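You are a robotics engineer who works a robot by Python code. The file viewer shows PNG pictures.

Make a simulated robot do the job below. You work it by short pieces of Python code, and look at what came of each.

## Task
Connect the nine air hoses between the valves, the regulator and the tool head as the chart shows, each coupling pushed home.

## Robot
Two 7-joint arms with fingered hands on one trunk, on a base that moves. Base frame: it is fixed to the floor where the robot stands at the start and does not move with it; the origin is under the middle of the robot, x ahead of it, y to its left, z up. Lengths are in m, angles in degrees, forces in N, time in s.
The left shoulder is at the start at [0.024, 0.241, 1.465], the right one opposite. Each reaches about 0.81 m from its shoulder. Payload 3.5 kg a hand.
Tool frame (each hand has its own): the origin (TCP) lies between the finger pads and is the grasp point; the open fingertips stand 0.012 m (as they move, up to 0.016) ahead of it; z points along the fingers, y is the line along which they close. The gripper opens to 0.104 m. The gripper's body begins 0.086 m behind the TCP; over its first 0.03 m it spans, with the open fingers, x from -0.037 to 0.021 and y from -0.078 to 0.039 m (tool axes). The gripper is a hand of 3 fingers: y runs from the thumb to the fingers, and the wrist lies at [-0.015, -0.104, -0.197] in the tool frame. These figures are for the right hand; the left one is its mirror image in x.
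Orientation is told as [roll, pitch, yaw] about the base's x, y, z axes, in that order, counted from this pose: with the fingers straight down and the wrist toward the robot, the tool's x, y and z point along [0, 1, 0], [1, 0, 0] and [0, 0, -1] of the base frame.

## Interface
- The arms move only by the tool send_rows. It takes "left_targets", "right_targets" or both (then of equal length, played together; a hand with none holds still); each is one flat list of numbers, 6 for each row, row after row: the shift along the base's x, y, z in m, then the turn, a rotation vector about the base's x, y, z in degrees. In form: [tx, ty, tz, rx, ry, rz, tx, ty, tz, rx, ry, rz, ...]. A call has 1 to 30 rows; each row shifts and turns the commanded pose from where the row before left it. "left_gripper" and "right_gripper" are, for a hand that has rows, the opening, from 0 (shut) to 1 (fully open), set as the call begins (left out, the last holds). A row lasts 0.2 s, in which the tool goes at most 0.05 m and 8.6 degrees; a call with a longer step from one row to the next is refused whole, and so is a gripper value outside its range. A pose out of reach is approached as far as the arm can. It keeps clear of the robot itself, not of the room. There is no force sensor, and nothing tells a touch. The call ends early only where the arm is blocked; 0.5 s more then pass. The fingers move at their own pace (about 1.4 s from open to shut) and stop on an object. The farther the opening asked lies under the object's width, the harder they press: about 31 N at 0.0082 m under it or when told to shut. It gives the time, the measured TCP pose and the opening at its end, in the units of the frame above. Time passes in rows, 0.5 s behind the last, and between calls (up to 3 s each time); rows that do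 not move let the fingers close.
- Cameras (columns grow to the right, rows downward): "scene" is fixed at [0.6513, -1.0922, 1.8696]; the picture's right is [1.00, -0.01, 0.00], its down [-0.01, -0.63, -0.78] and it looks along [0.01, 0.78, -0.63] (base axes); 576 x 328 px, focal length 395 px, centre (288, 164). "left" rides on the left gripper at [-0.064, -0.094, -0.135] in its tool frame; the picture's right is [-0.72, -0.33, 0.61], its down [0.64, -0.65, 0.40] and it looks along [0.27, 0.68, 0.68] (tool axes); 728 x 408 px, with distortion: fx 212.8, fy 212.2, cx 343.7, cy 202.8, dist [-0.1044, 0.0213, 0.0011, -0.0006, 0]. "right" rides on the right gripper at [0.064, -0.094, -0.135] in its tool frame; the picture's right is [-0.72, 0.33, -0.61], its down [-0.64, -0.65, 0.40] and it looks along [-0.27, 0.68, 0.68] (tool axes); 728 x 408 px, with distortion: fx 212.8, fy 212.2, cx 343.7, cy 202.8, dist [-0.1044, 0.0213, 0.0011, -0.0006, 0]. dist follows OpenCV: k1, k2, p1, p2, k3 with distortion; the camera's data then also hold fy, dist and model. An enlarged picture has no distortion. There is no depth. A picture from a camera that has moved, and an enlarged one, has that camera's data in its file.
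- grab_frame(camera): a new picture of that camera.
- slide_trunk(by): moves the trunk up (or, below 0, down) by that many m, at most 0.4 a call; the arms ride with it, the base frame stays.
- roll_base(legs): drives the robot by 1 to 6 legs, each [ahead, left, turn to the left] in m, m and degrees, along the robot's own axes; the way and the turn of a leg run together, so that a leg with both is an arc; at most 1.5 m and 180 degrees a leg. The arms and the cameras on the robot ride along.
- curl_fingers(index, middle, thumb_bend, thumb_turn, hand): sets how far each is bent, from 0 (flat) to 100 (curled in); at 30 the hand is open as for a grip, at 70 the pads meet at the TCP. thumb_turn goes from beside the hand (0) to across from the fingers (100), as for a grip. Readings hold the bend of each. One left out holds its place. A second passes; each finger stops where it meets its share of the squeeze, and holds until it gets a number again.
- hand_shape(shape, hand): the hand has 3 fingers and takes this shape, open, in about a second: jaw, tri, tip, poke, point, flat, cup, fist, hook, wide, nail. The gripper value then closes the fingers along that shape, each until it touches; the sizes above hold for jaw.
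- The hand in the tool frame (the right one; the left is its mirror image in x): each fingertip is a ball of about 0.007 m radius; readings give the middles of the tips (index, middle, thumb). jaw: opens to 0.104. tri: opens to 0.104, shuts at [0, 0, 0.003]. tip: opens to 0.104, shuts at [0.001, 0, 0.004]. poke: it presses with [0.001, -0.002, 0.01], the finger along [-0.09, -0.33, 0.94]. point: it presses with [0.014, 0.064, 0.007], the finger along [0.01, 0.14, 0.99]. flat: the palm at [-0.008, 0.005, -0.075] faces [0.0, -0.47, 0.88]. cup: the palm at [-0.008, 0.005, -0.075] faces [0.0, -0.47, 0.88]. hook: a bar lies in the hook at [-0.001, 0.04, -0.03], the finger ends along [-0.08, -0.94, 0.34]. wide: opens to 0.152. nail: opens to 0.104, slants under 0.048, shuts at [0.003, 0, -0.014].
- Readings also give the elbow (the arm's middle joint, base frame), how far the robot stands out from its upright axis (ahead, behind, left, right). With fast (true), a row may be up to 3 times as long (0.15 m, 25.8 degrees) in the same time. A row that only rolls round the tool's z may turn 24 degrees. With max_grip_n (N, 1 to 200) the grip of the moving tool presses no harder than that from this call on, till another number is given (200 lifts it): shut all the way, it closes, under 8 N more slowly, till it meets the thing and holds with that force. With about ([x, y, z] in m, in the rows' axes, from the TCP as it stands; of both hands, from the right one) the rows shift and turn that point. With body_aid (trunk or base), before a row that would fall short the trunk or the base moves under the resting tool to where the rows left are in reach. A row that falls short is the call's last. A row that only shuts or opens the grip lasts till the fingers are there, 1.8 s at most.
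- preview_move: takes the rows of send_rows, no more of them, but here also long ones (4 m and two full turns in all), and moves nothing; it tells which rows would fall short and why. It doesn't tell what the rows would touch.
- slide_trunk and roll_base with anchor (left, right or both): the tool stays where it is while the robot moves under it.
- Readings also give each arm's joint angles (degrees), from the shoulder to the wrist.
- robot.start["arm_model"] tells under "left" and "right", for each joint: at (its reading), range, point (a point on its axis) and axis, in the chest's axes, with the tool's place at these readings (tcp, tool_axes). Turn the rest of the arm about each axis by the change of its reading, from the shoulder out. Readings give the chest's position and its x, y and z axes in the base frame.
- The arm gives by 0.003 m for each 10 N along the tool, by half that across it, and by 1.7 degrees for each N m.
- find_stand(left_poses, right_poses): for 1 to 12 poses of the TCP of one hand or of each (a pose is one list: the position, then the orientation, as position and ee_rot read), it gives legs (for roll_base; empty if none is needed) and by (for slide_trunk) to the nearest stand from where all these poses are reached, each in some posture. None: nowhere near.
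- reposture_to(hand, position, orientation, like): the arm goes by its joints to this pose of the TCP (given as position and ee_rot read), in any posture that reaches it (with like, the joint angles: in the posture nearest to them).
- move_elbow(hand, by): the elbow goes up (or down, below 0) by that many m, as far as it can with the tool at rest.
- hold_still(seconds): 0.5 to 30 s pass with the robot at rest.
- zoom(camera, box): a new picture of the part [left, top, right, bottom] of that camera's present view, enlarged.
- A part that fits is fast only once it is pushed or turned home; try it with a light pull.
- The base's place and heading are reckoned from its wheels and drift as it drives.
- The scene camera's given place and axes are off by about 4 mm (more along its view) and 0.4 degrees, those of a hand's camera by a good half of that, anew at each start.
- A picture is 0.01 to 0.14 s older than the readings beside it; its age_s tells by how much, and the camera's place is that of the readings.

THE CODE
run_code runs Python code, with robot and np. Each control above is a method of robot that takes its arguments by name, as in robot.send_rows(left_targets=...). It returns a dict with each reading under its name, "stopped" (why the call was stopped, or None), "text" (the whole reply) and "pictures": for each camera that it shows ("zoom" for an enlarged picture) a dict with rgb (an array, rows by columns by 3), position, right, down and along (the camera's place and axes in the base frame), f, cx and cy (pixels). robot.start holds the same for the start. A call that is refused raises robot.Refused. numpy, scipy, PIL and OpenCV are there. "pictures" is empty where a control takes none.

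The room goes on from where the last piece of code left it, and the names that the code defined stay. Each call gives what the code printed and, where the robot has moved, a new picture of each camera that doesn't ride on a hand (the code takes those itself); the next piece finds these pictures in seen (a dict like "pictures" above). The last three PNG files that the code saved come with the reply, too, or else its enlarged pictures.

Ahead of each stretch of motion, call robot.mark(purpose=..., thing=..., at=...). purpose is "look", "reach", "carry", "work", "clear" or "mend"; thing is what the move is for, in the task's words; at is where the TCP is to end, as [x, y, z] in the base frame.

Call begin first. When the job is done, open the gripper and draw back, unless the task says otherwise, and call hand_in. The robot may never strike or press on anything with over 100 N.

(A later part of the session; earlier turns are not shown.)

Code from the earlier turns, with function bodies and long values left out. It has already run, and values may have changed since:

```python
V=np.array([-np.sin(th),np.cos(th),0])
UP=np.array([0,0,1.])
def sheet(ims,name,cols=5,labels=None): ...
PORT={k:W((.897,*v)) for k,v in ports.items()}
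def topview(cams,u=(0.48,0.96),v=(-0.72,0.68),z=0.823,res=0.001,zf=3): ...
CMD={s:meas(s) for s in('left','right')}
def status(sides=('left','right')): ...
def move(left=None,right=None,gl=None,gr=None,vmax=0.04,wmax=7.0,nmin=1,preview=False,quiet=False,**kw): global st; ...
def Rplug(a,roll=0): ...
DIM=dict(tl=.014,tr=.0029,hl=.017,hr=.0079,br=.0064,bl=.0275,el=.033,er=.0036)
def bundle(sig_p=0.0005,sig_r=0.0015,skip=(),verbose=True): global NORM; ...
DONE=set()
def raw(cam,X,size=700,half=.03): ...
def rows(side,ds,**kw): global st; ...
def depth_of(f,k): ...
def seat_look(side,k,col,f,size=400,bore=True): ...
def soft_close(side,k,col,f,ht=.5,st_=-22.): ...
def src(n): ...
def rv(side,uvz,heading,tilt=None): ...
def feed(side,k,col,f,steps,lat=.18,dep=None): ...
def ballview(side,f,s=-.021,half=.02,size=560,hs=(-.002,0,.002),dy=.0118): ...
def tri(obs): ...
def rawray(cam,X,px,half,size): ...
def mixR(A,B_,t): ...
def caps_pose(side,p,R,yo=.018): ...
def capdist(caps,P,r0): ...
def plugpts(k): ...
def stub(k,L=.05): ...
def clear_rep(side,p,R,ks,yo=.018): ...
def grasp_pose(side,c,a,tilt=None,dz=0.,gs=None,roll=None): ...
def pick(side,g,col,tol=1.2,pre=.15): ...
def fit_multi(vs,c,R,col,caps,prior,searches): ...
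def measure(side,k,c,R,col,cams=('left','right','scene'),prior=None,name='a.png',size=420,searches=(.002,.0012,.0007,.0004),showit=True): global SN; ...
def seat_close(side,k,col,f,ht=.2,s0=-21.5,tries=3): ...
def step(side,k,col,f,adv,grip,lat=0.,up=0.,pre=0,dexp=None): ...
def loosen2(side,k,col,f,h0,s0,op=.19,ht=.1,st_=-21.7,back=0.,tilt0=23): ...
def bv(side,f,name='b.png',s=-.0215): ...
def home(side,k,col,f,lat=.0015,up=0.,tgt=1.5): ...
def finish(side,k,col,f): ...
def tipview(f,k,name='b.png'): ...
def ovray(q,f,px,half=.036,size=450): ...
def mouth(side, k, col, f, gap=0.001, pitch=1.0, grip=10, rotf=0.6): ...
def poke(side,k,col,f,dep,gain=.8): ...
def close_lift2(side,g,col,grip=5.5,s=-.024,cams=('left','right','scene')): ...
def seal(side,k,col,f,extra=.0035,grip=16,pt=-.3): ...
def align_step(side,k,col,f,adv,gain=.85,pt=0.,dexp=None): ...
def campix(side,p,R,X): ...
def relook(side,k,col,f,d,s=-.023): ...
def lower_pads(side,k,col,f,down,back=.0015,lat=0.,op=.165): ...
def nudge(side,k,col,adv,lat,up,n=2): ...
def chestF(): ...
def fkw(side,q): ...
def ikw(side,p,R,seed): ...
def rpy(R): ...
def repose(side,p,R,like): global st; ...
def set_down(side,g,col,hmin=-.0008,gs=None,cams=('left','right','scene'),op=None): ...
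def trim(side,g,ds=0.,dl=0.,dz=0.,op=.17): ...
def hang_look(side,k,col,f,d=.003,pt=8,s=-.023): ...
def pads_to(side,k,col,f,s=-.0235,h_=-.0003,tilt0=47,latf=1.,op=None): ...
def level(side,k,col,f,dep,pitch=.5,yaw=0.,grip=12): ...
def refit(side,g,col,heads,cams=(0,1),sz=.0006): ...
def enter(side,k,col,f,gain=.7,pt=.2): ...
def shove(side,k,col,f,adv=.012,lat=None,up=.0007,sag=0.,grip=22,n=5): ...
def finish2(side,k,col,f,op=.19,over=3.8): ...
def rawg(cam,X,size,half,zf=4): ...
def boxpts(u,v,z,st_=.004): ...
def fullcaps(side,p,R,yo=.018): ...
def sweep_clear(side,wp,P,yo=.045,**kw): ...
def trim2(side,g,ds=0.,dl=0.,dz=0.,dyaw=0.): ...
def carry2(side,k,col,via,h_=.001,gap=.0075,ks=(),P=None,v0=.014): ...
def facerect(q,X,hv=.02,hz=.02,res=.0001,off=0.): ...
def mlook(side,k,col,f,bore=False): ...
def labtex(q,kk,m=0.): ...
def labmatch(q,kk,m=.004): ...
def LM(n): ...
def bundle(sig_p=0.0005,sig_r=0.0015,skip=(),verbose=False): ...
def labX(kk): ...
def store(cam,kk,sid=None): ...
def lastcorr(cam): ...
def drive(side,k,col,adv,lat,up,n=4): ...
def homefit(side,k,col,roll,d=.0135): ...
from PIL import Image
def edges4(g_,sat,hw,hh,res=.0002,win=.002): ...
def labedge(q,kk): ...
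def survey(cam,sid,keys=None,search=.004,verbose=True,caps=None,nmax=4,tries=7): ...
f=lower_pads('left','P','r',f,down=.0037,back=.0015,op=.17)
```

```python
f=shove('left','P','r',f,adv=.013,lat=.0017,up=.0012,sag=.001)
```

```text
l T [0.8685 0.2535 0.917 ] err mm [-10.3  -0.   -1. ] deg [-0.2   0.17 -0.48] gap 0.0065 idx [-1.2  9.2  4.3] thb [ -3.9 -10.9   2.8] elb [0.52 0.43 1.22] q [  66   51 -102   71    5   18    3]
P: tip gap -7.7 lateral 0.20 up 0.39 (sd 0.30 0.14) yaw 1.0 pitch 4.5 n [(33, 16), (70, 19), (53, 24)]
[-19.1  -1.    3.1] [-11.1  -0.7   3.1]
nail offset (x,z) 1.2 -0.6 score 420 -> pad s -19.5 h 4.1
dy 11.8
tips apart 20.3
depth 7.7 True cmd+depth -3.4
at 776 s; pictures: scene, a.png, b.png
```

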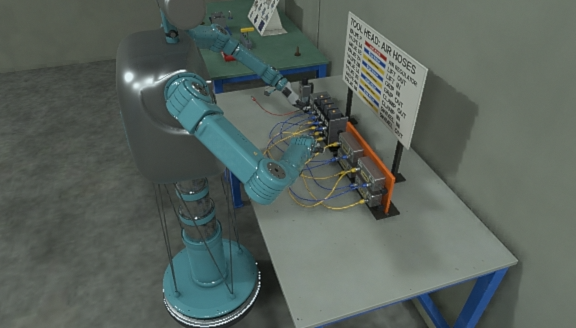

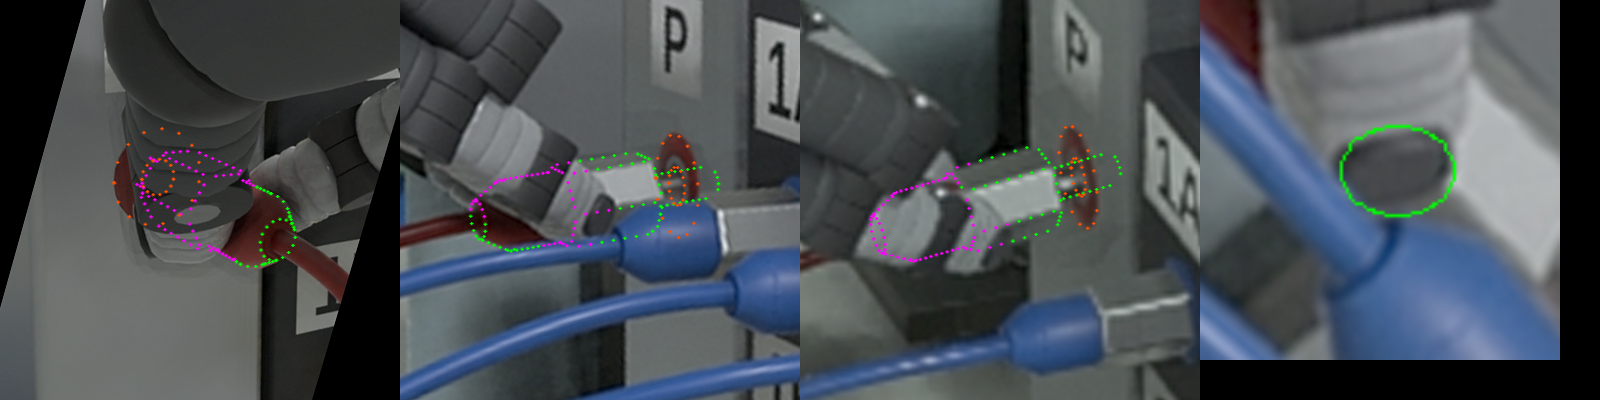

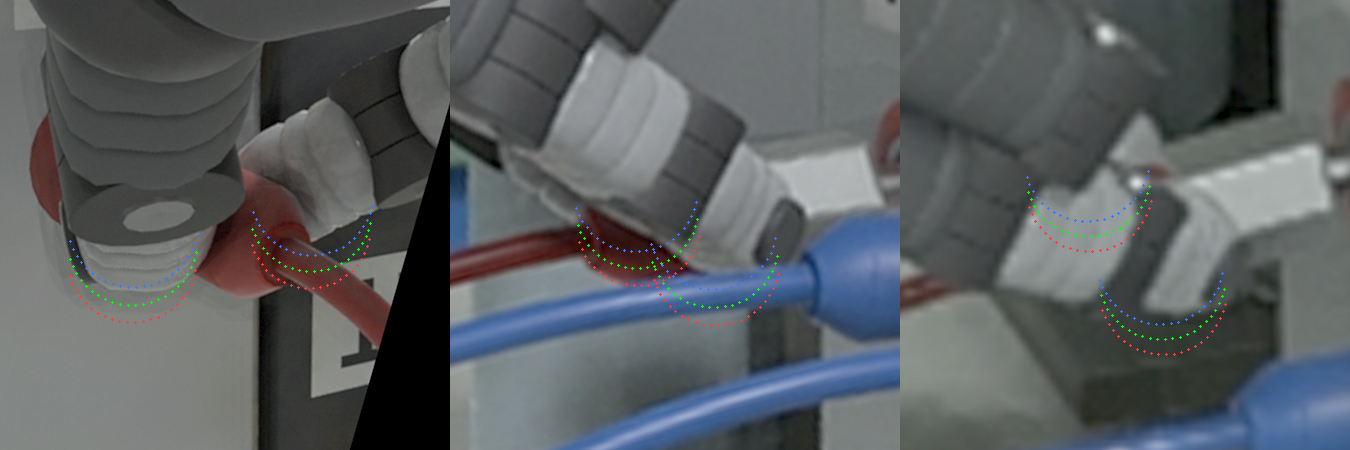

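```python
robot.mark(purpose='work',thing='red hose coupling into P',at=[float(x) for x in CMD['left'][0]])
rows('left',[-NORM*.004-V*.0005,-NORM*.004-V*.0005])
d_=depth_of(f,'P')
rows('left',[np.zeros(3),-UP*.002-NORM*.0025,-UP*.0018-NORM*.0025],left_gripper=.17,max_grip_n=200)
f=relook('left','P','r',f,d_)
```

```text
l T [0.8665 0.2537 0.9186] err mm [-4.3  1.2  0.6] deg [-0.1  -0.13 -0.08] gap 0.0061 idx [-2.2  8.9  4. ] thb [ -2.4 -10.7   2.3] elb [0.52 0.43 1.22] q [  65   51 -102   72    5   17    3]
l T [0.8638 0.2534 0.9135] err mm [-2.1  0.8 -0.7] deg [-0.   -0.13 -0.08] gap 0.0191 idx [ 0.6 16.1  4.5] thb [  0.  -17.5   3.1] elb [0.51 0.43 1.22] q [  64   52 -100   72    5   17    2]
P: tip gap -7.6 lateral -0.00 up 0.35 (sd 0.19 0.12) yaw -0.2 pitch 3.0 n [(47, 30), (53, 22), (66, 37)]
[-24.1  -1.6  -1.2] [-24.3  -2.   -0.6]
nail offset (x,z) -2.6 3.6 score 315 -> pad s -23.5 h -5.7
dy 17.0
tips apart 33.6
depth 7.6 False
at 779 s; pictures: scene, a.png, b.png
```

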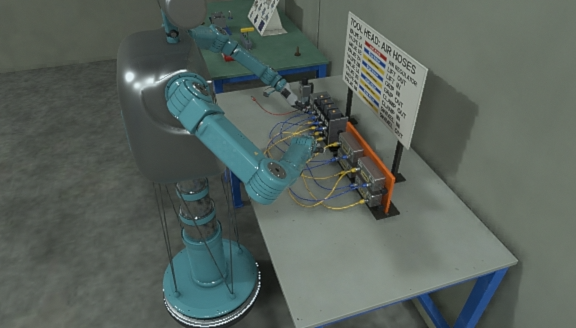

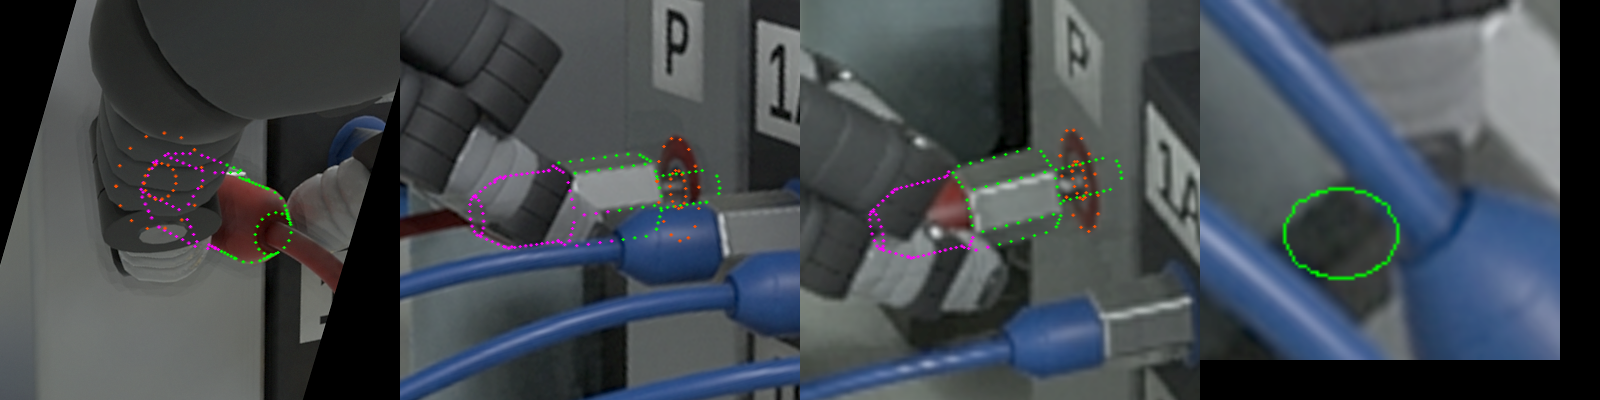

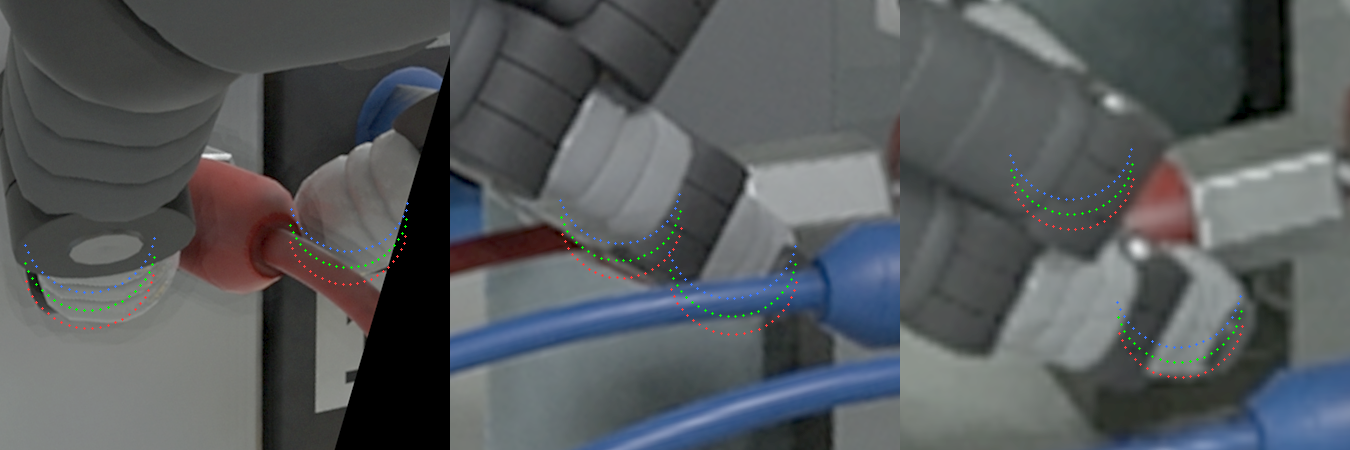

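```python
f=shove('left','P','r',f,adv=.014,lat=.0012,up=.0014,sag=.001)
```

```text
l T [0.8713 0.2542 0.916 ] err mm [-8.5  0.5 -0.6] deg [-0.1   0.07 -0.38] gap 0.0089 idx [-2.2  9.4  2.8] thb [ -2.9 -10.9   2.3] elb [0.52 0.42 1.23] q [  65   50 -102   70    5   19    3]
P: tip gap -12.6 lateral 0.08 up 0.15 (sd 0.33 0.18) yaw 1.7 pitch -0.1 n [(29, 14), (65, 21), (61, 37)]
[-21.2   0.1  -0. ] [-15.3   0.   -0.1]
nail offset (x,z) 3.0 0.4 score 185 -> pad s -20.1 h 1.4
dy 11.8
tips apart 20.3
depth 12.6 True cmd+depth -2.7
at 781 s; pictures: scene, a.png, b.png
```

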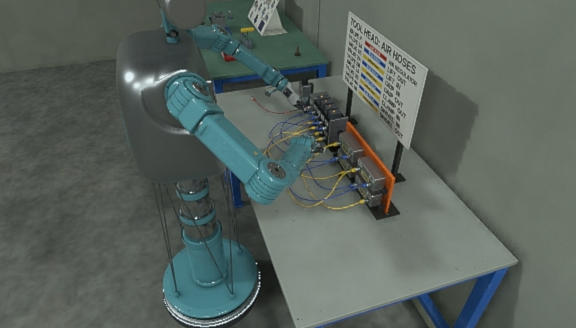

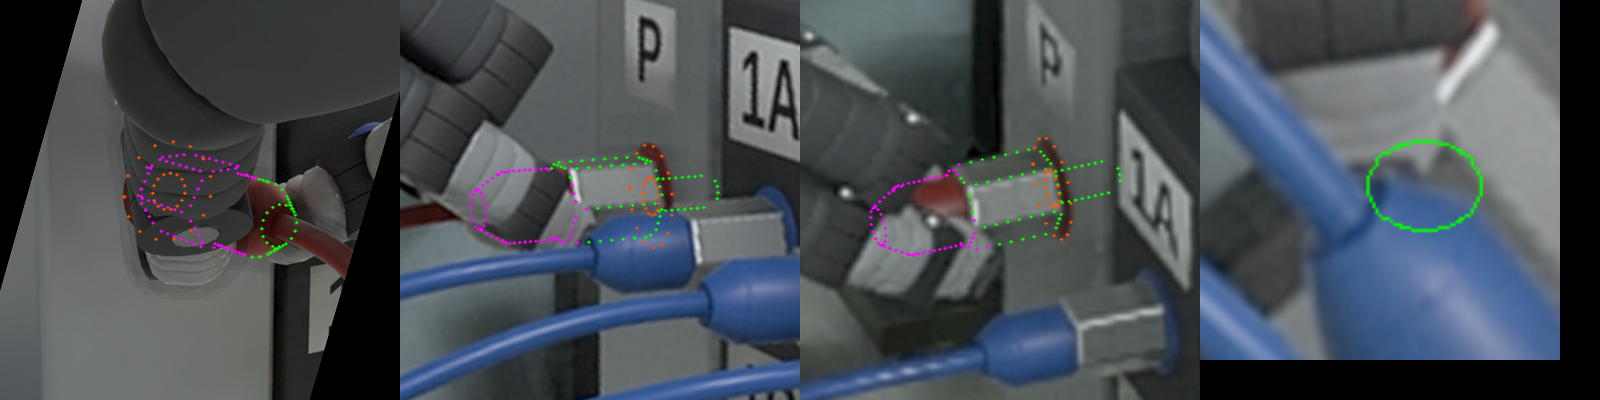

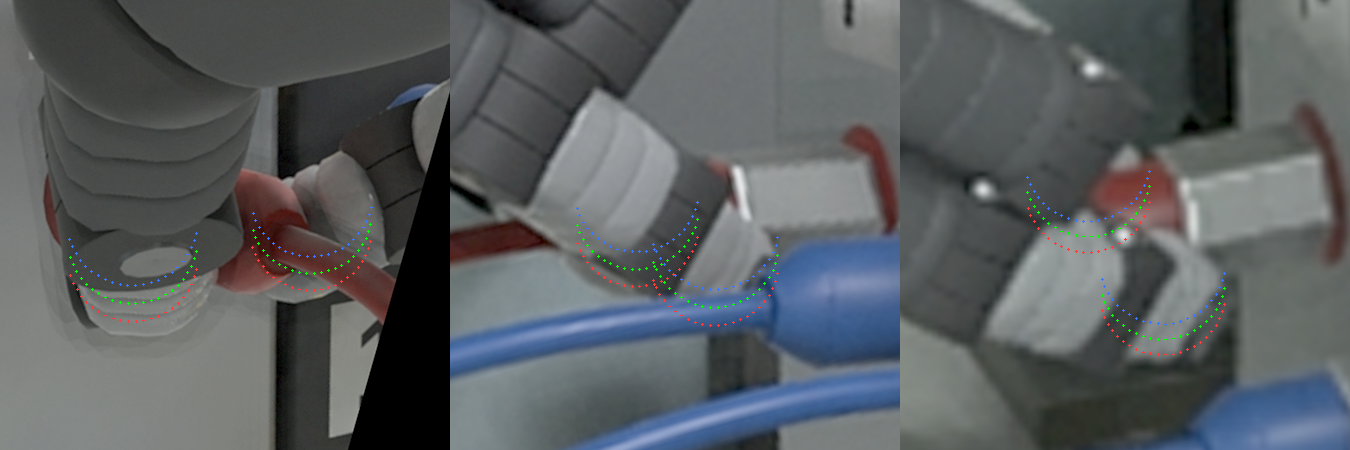

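```python
f=nudge('left','P','r',adv=.0033,lat=.0003,up=.0002)
```

```text
l T [0.8749 0.2546 0.9143] err mm [-8.2  0.5 -2.5] deg [-0.1   0.07 -0.38] gap 0.0089 idx [-2.2  9.4  2.8] thb [ -2.9 -10.9   2.3] elb [0.52 0.42 1.22] q [  65   50 -102   69    5   19    4]
P: tip gap -13.5 lateral 0.21 up 0.35 (sd 0.32 0.21) yaw 0.9 pitch 0.5 n [(34, 20), (60, 19), (55, 25)]
[-18.8  -0.4  -2.1] [-12.8  -0.3   0.2]
nail offset (x,z) 4.2 -1.6 score 150 -> pad s -17.9 h 2.0
dy 11.8
tips apart 20.3
depth 13.5 True cmd+depth 0.7
at 782 s; pictures: scene, a.png, b.png
```

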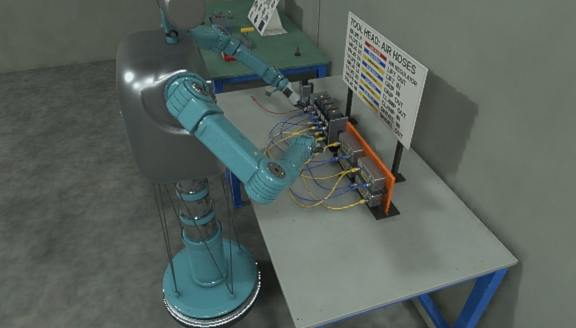

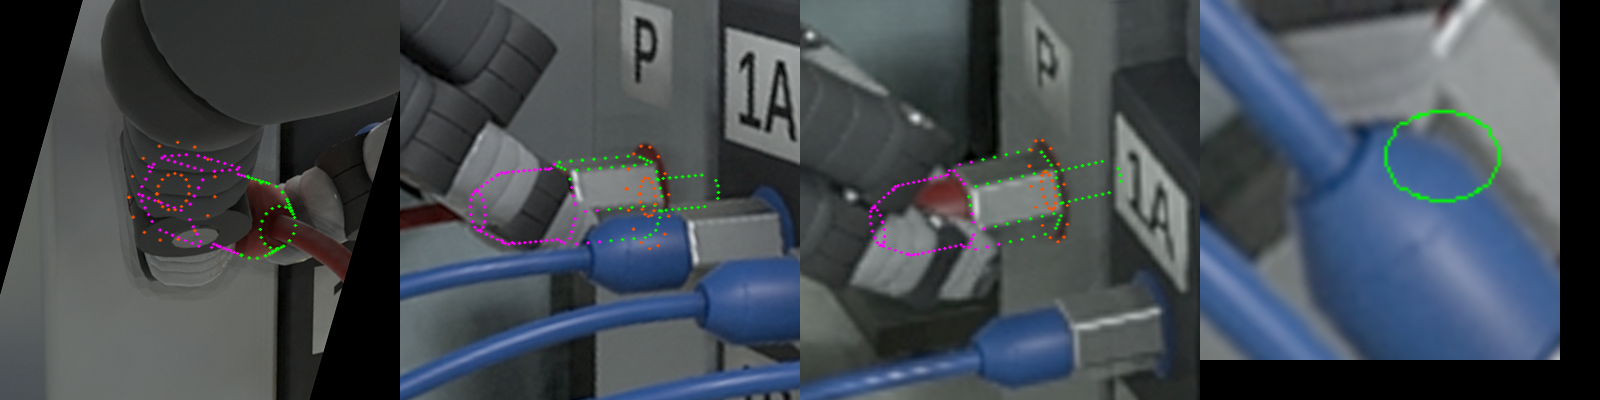

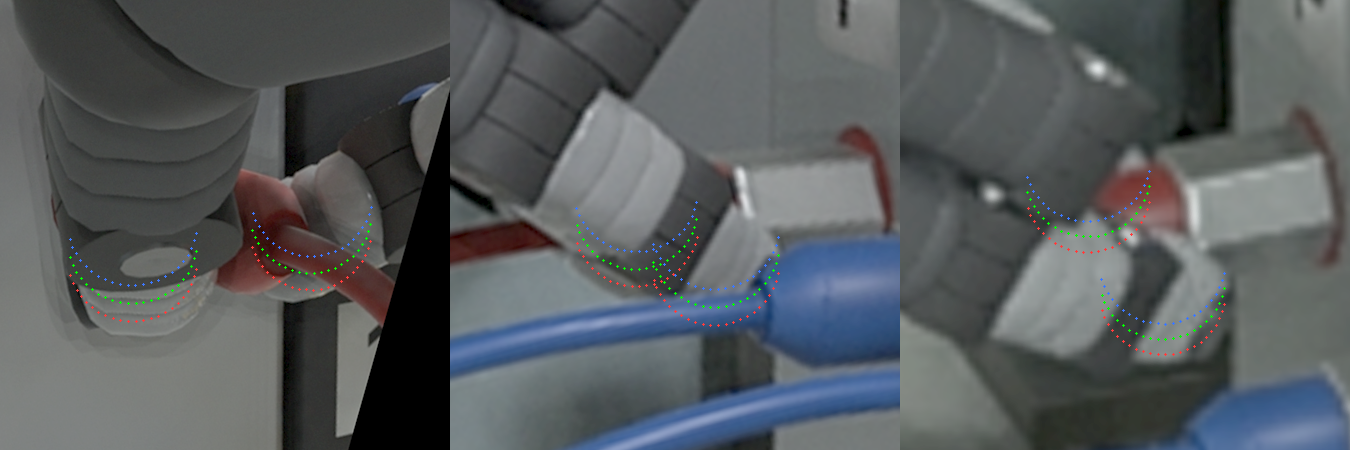

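```python
f,w=finish2('left','P','r',f,over=4.0)
print(DONE)
o=topview(['scene','right'],u=(0.48,0.96),v=(0.15,0.68),z=0.8245,res=0.0008)
Image.fromarray(np.hstack(o)).save('/tmp/top.png')
```

```text
back 10.0 dz -1.3
l T [0.8702 0.2564 0.9092] err mm [-2.9  2.1 -6.3] deg [-0.   -0.03 -0.08] gap 0.0076 idx [-1.8  4.3  2.2] thb [-2.7 -6.8  0.4] elb [0.52 0.42 1.22] q [  64   50 -101   70    5   18    2]
P: tip gap -13.9 lateral -1.66 up 0.95 (sd 0.52 0.27) yaw -7.0 pitch 4.3 n [(91, 20), (80, 21)]
[-24.5  -2.2  -5.1] [-23.2  -3.1   0.9]
nail offset (x,z) -2.8 3.2 score 303 -> pad s -23.0 h -9.7
after pull 13.9
dy 11.8
{'CLAMP_IN', 'CLAMP_OUT', '2A', '3B', '4B', 'LIFT_OUT', 'GRIP_OUT', '1B', 'LIFT_IN', '3A', 'P', 'SWIVEL_IN', 'GRIP_IN', '2B', '1A', 'SWIVEL_OUT', '4A'}
at 784 s; pictures: scene, a.png, b.png, top.png
```

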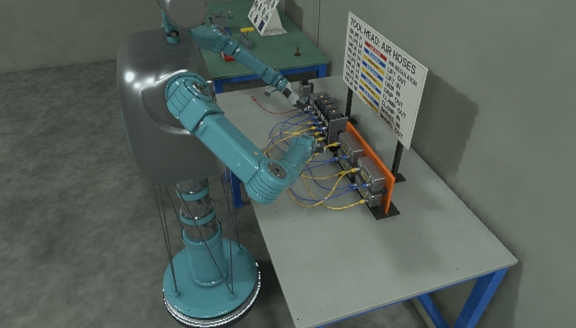

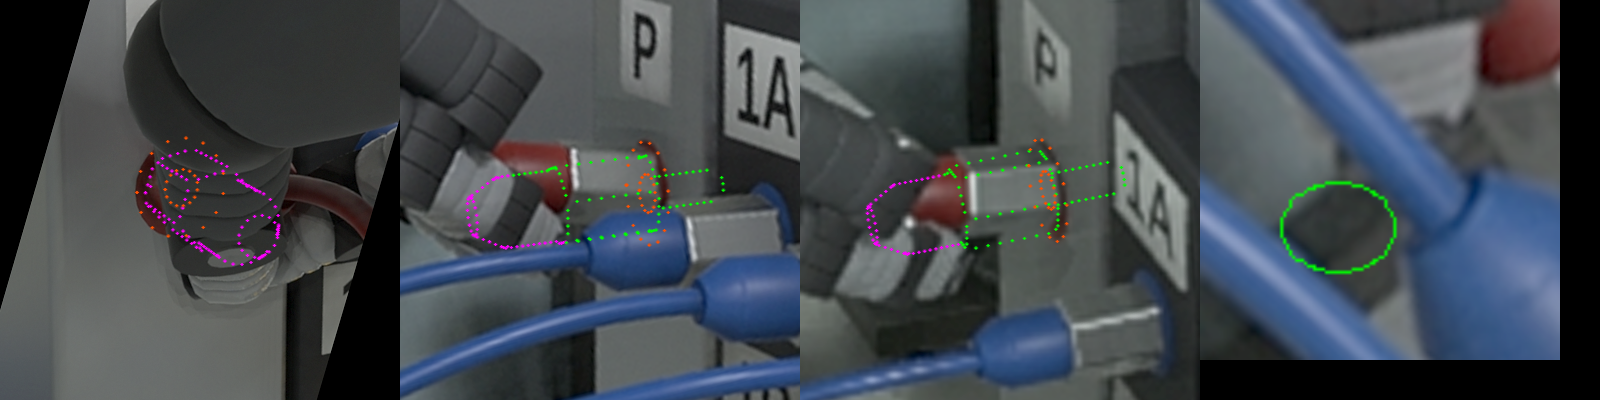

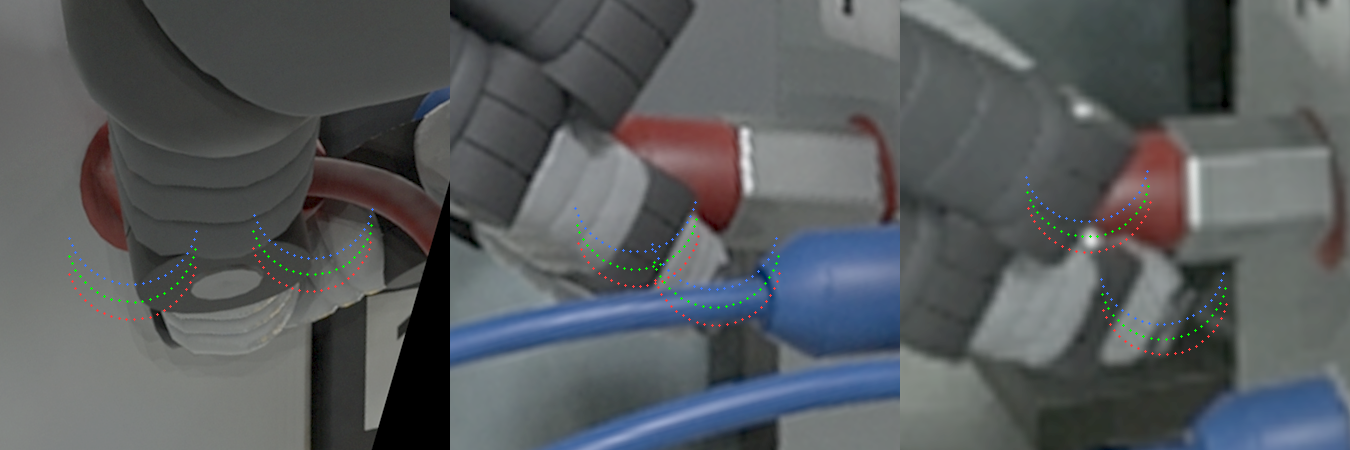

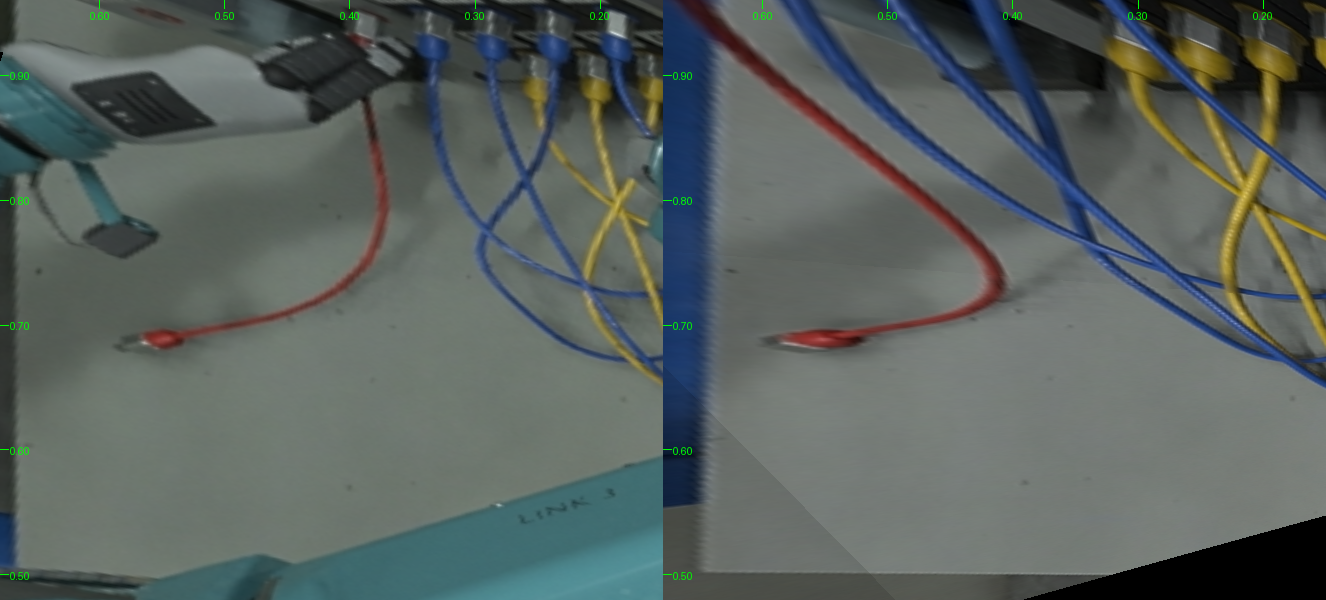

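```python
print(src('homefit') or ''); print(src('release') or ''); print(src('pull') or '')
status()
ims=[raw(cam,PORT[k]-NORM*.008,size=400,half=.016) for cam in('right','scene') for k in('P','1A','2A')]
sheet(ims,'c.png',3)
f=seat_look('left','P','r',dict(c=PORT['P']+NORM*(.0135-DIM['tl']),R=Rplug(NORM,np.arctan2(f['R'][2,1],f['R'][2,2])))); bv('left',f,s=-.022)
```

```text
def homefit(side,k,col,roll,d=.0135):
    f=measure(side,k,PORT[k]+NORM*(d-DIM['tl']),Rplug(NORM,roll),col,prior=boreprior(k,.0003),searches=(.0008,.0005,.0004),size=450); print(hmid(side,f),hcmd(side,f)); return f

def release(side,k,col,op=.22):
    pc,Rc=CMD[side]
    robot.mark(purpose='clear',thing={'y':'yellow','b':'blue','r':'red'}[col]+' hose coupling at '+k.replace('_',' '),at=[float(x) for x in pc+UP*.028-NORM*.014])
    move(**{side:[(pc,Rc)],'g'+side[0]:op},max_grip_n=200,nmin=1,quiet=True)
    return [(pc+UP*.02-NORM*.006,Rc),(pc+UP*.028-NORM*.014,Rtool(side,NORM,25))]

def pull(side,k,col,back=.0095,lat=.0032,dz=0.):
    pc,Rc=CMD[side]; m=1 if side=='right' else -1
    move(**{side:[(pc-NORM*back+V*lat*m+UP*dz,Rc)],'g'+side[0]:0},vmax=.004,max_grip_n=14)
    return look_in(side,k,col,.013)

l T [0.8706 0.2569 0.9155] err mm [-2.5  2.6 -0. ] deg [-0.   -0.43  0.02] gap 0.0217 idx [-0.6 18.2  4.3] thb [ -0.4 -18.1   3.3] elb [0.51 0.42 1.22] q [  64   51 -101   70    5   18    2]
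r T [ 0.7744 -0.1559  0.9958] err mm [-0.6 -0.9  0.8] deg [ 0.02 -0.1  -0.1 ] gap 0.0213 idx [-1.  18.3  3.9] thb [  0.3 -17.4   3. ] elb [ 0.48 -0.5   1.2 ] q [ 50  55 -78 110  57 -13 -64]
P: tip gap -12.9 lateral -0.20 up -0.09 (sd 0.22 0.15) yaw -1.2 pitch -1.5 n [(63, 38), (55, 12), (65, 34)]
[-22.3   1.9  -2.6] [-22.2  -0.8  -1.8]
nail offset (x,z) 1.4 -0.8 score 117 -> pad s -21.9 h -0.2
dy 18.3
at 784 s; pictures: c.png, a.png, b.png
```

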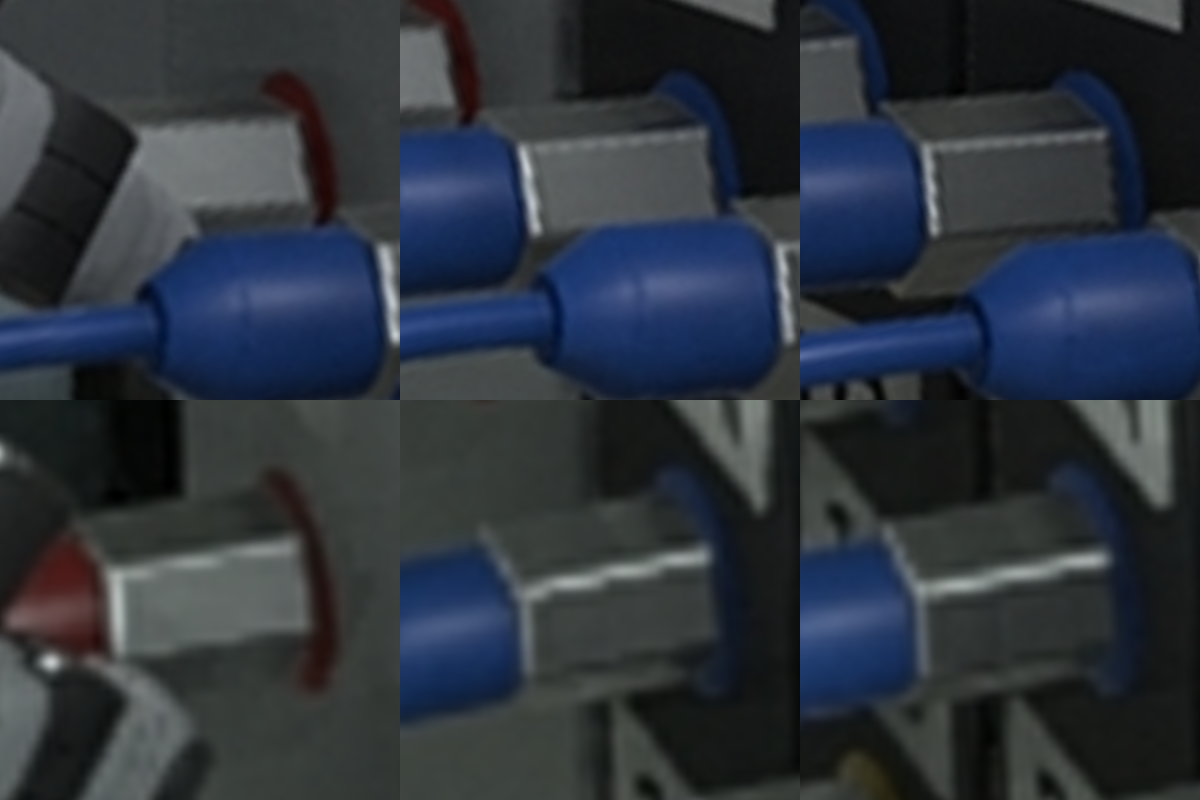

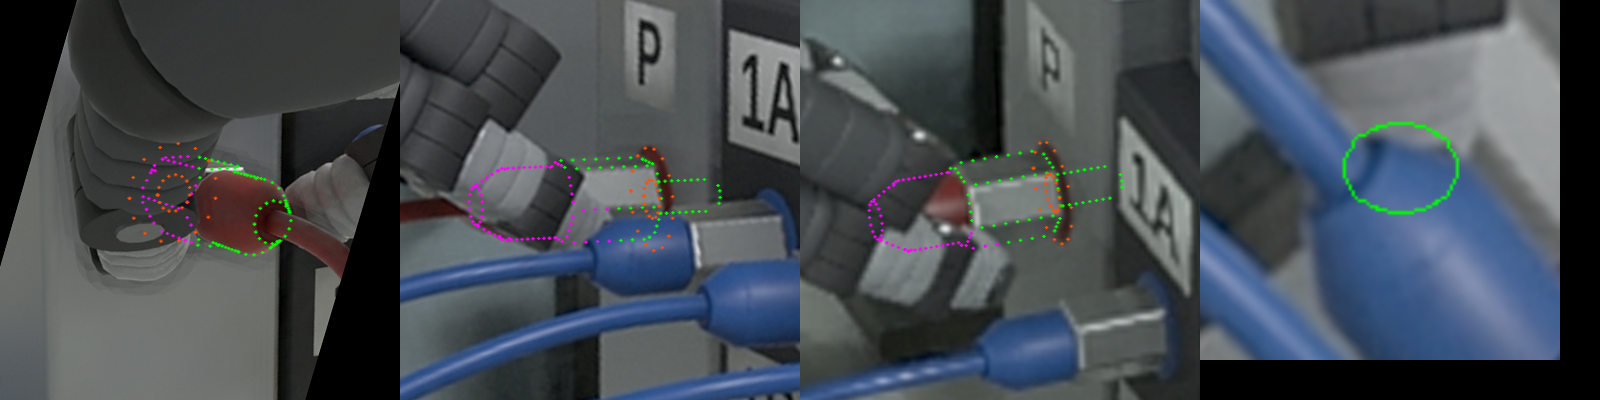

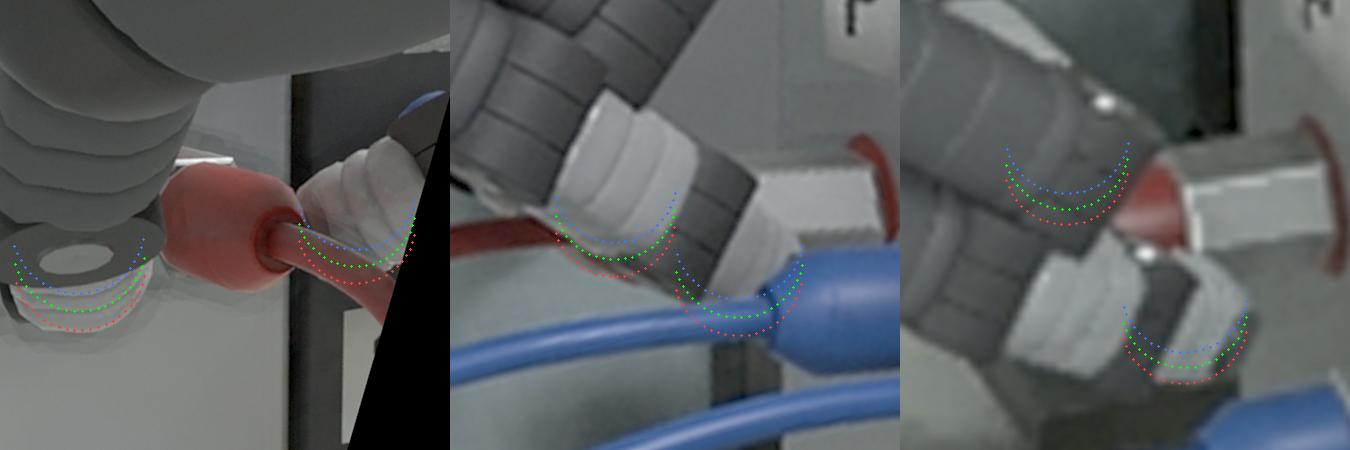

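```python
DONE.discard('P')
robot.mark(purpose='work',thing='red hose coupling into P',at=[float(x) for x in CMD['left'][0]+NORM*.01])
rows('left',[UP*.0015-NORM*.001-V*.001])
f=shove('left','P','r',f,adv=.0115,lat=.0012,up=.0,sag=.0005)
ims=[raw(cam,PORT[k]-NORM*.008,size=400,half=.016) for cam in('right','scene') for k in('P','1A','2A')]
sheet(ims,'c.png',3)
```

```text
l T [0.8682 0.2543 0.9155] err mm [-3.9  1.  -1.5] deg [-0.   -0.13  0.02] gap 0.0217 idx [ 0.6 18.1  3.3] thb [ -0.4 -18.1   3.3] elb [0.52 0.43 1.22] q [  64   51 -101   72    5   18    2]
l T [0.8723 0.2553 0.9146] err mm [-11.3   0.8  -2.9] deg [-0.1   0.17 -0.28] gap 0.0098 idx [-1.6  8.3  3.2] thb [ -1.8 -12.1   1.8] elb [0.52 0.42 1.22] q [  65   50 -102   69    4   19    4]
P: tip gap -15.2 lateral 0.17 up 0.34 (sd 0.34 0.22) yaw 0.9 pitch 0.5 n [(32, 19), (71, 21), (66, 29)]
[-23.6   0.2  -2. ] [-14.    0.2   0.9]
nail offset (x,z) 3.4 -0.2 score 222 -> pad s -21.5 h 0.8
dy 11.8
tips apart 20.4
depth 15.2 True cmd+depth 1.2
at 787 s; pictures: scene, a.png, b.png, c.png
```

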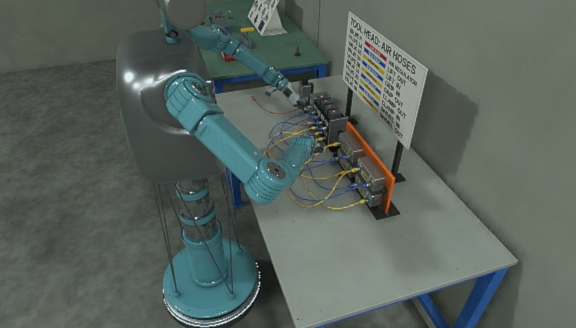

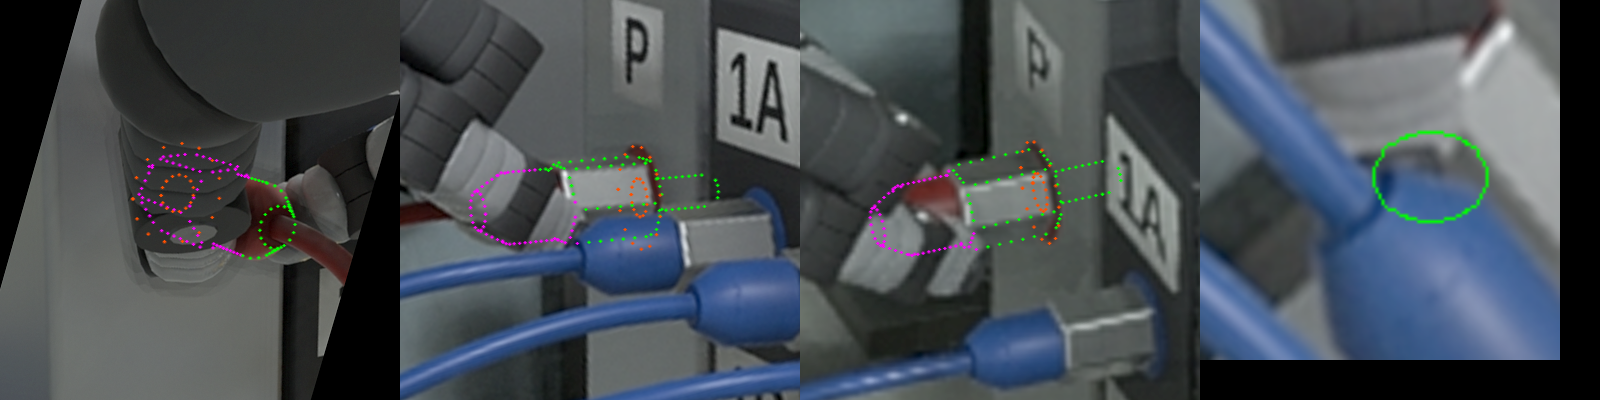

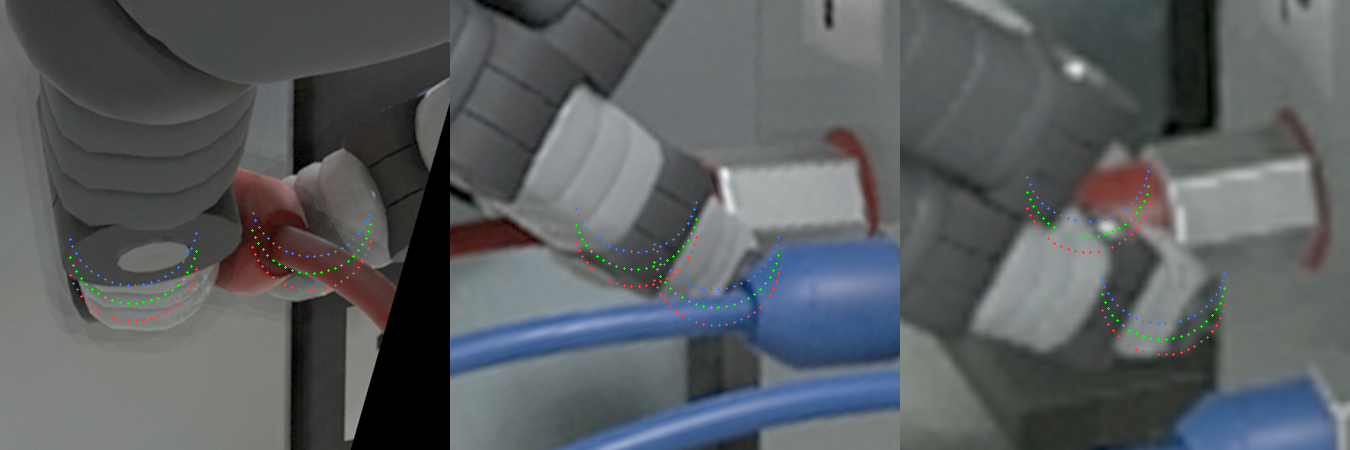

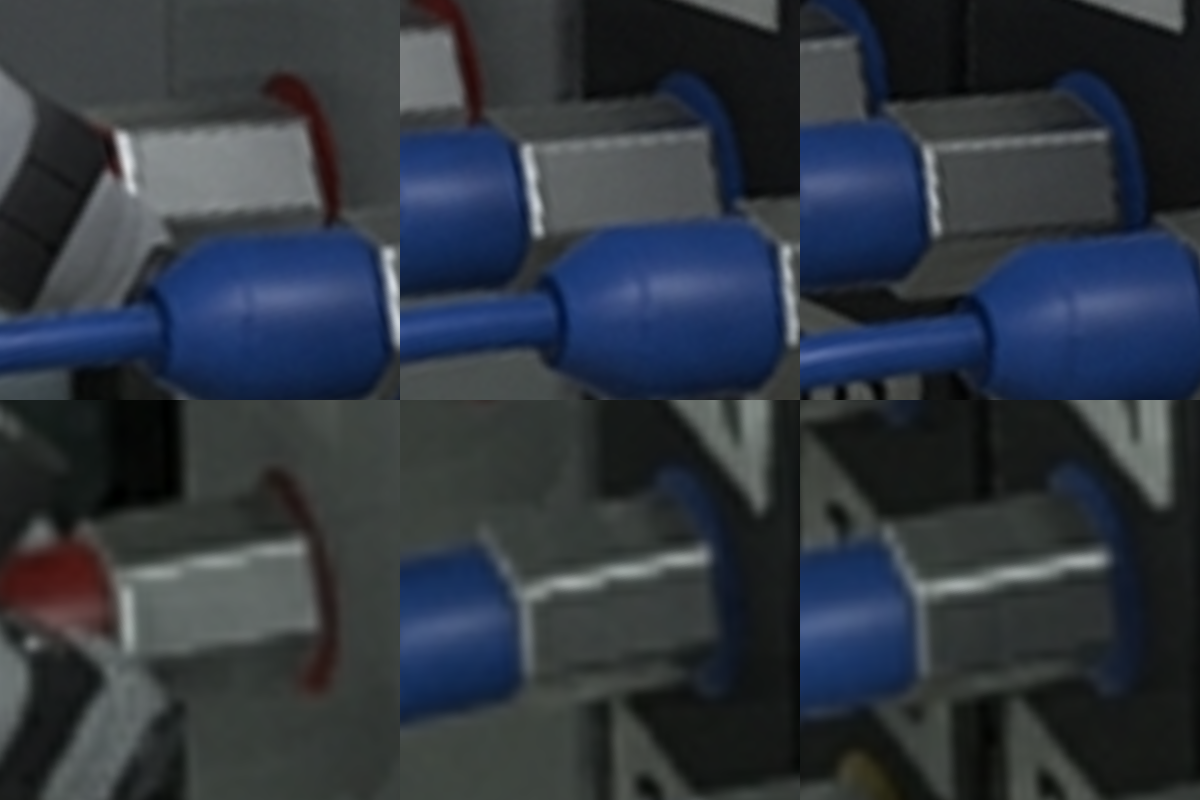

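```python
pc,Rc=CMD['left']
move(left=[(pc-NORM*.0125-V*.0004+UP*.0003,Rc)],gl=0,vmax=.004,max_grip_n=8)
f=homefit('left','P','r',np.arctan2(f['R'][2,1],f['R'][2,2])); bv('left',f,s=-.022)
ims=[raw(cam,PORT[k]-NORM*.008,size=400,half=.016) for cam in('right','scene') for k in('P','1A','2A')]
sheet(ims,'c.png',3)
```

```text
l T [0.8698 0.2556 0.9166] err mm [-1.3  1.5 -1.2] deg [-0.   -0.23  0.02] gap 0.0101 idx [-1.6 10.3  3.7] thb [ -1.5 -13.    1.6] elb [0.51 0.43 1.23] q [  65   51 -101   71    4   18    3]
P: tip gap -13.2 lateral -0.36 up -0.68 (sd 0.31 0.18) yaw -1.6 pitch -3.2 n [(33, 14), (68, 27), (69, 34)]
[-23.2   0.7  -1.5] [-24.6  -1.1  -0.1]
dy 11.8
at 789 s; pictures: scene, a.png, b.png, c.png
```

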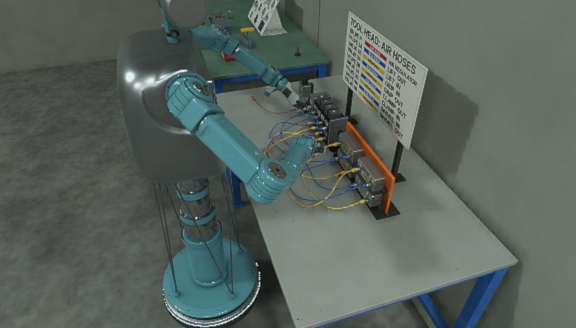

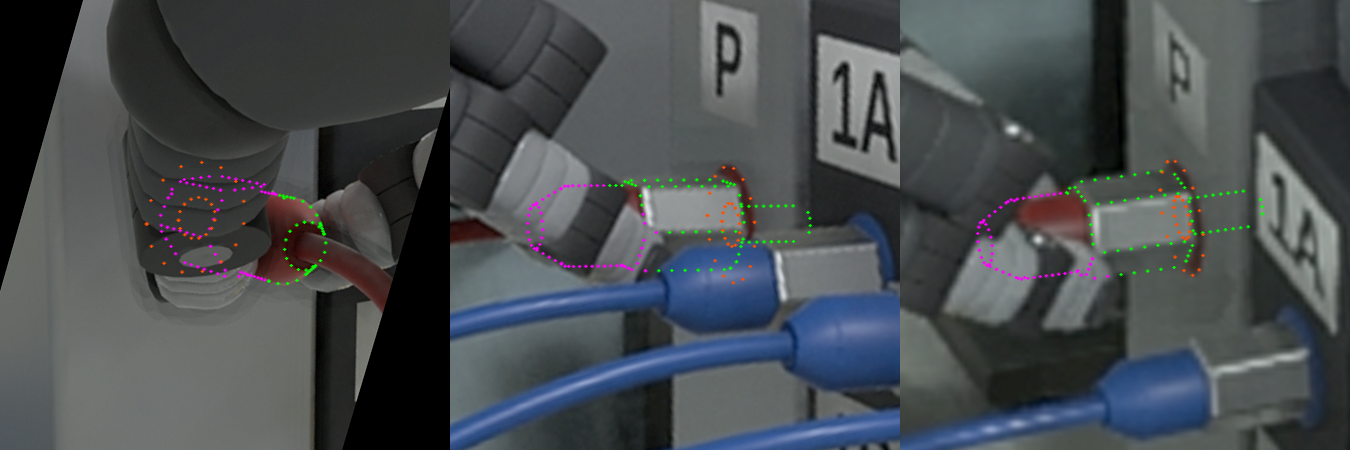

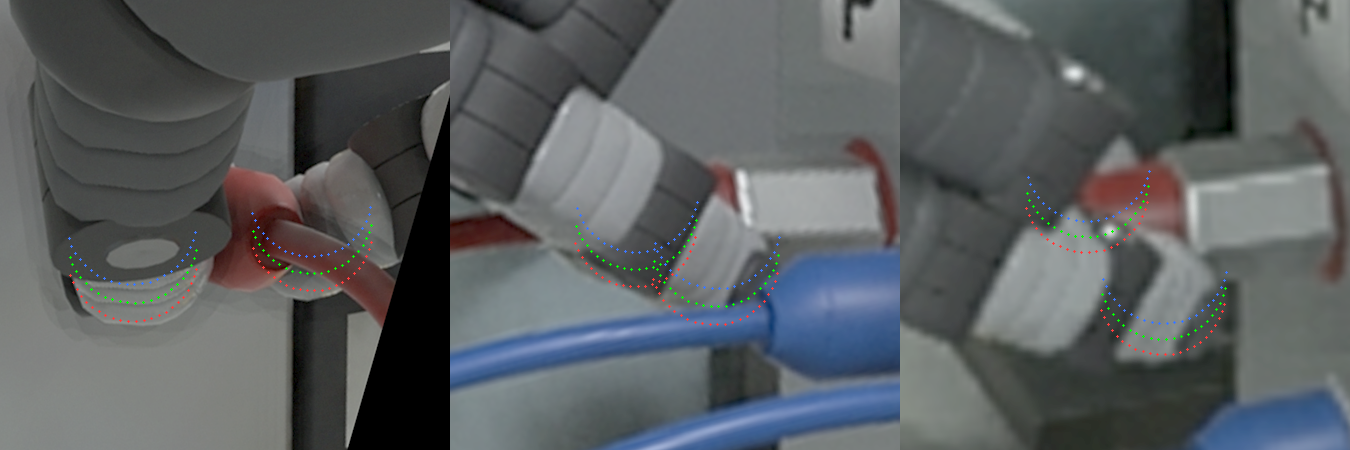

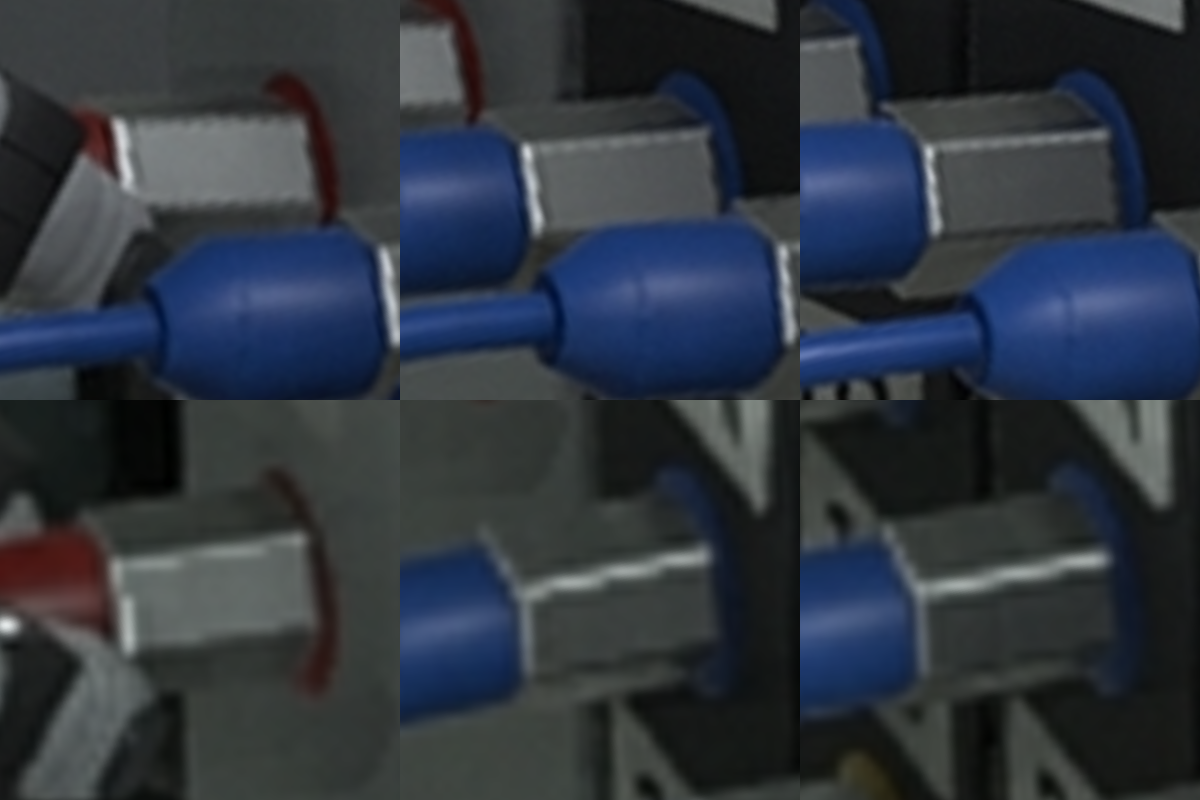

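```python
rows('left',[-NORM*.0016-UP*.0005,-NORM*.0016-UP*.0004])
f=homefit('left','P','r',np.arctan2(f['R'][2,1],f['R'][2,2])); bv('left',f,s=-.022)
ims=[raw(cam,PORT[k]-NORM*.008,size=400,half=.016) for cam in('right','scene') for k in('P','1A','2A')]
sheet(ims,'c.png',3)
```

```text
l T [0.867  0.2557 0.9173] err mm [-0.9  1.5  0.4] deg [-0.   -0.23  0.12] gap 0.0097 idx [-1.6 10.3  3.7] thb [ -0.4 -12.8   3.3] elb [0.51 0.43 1.23] q [  64   51 -100   72    4   17    3]
P: tip gap -13.2 lateral -0.41 up -0.73 (sd 0.31 0.18) yaw -1.9 pitch -3.6 n [(30, 12), (74, 25), (74, 36)]
[-27.   -1.3  -0.4] [-27.7  -1.4  -1.4]
dy 11.8
at 789 s; pictures: scene, a.png, b.png, c.png
```

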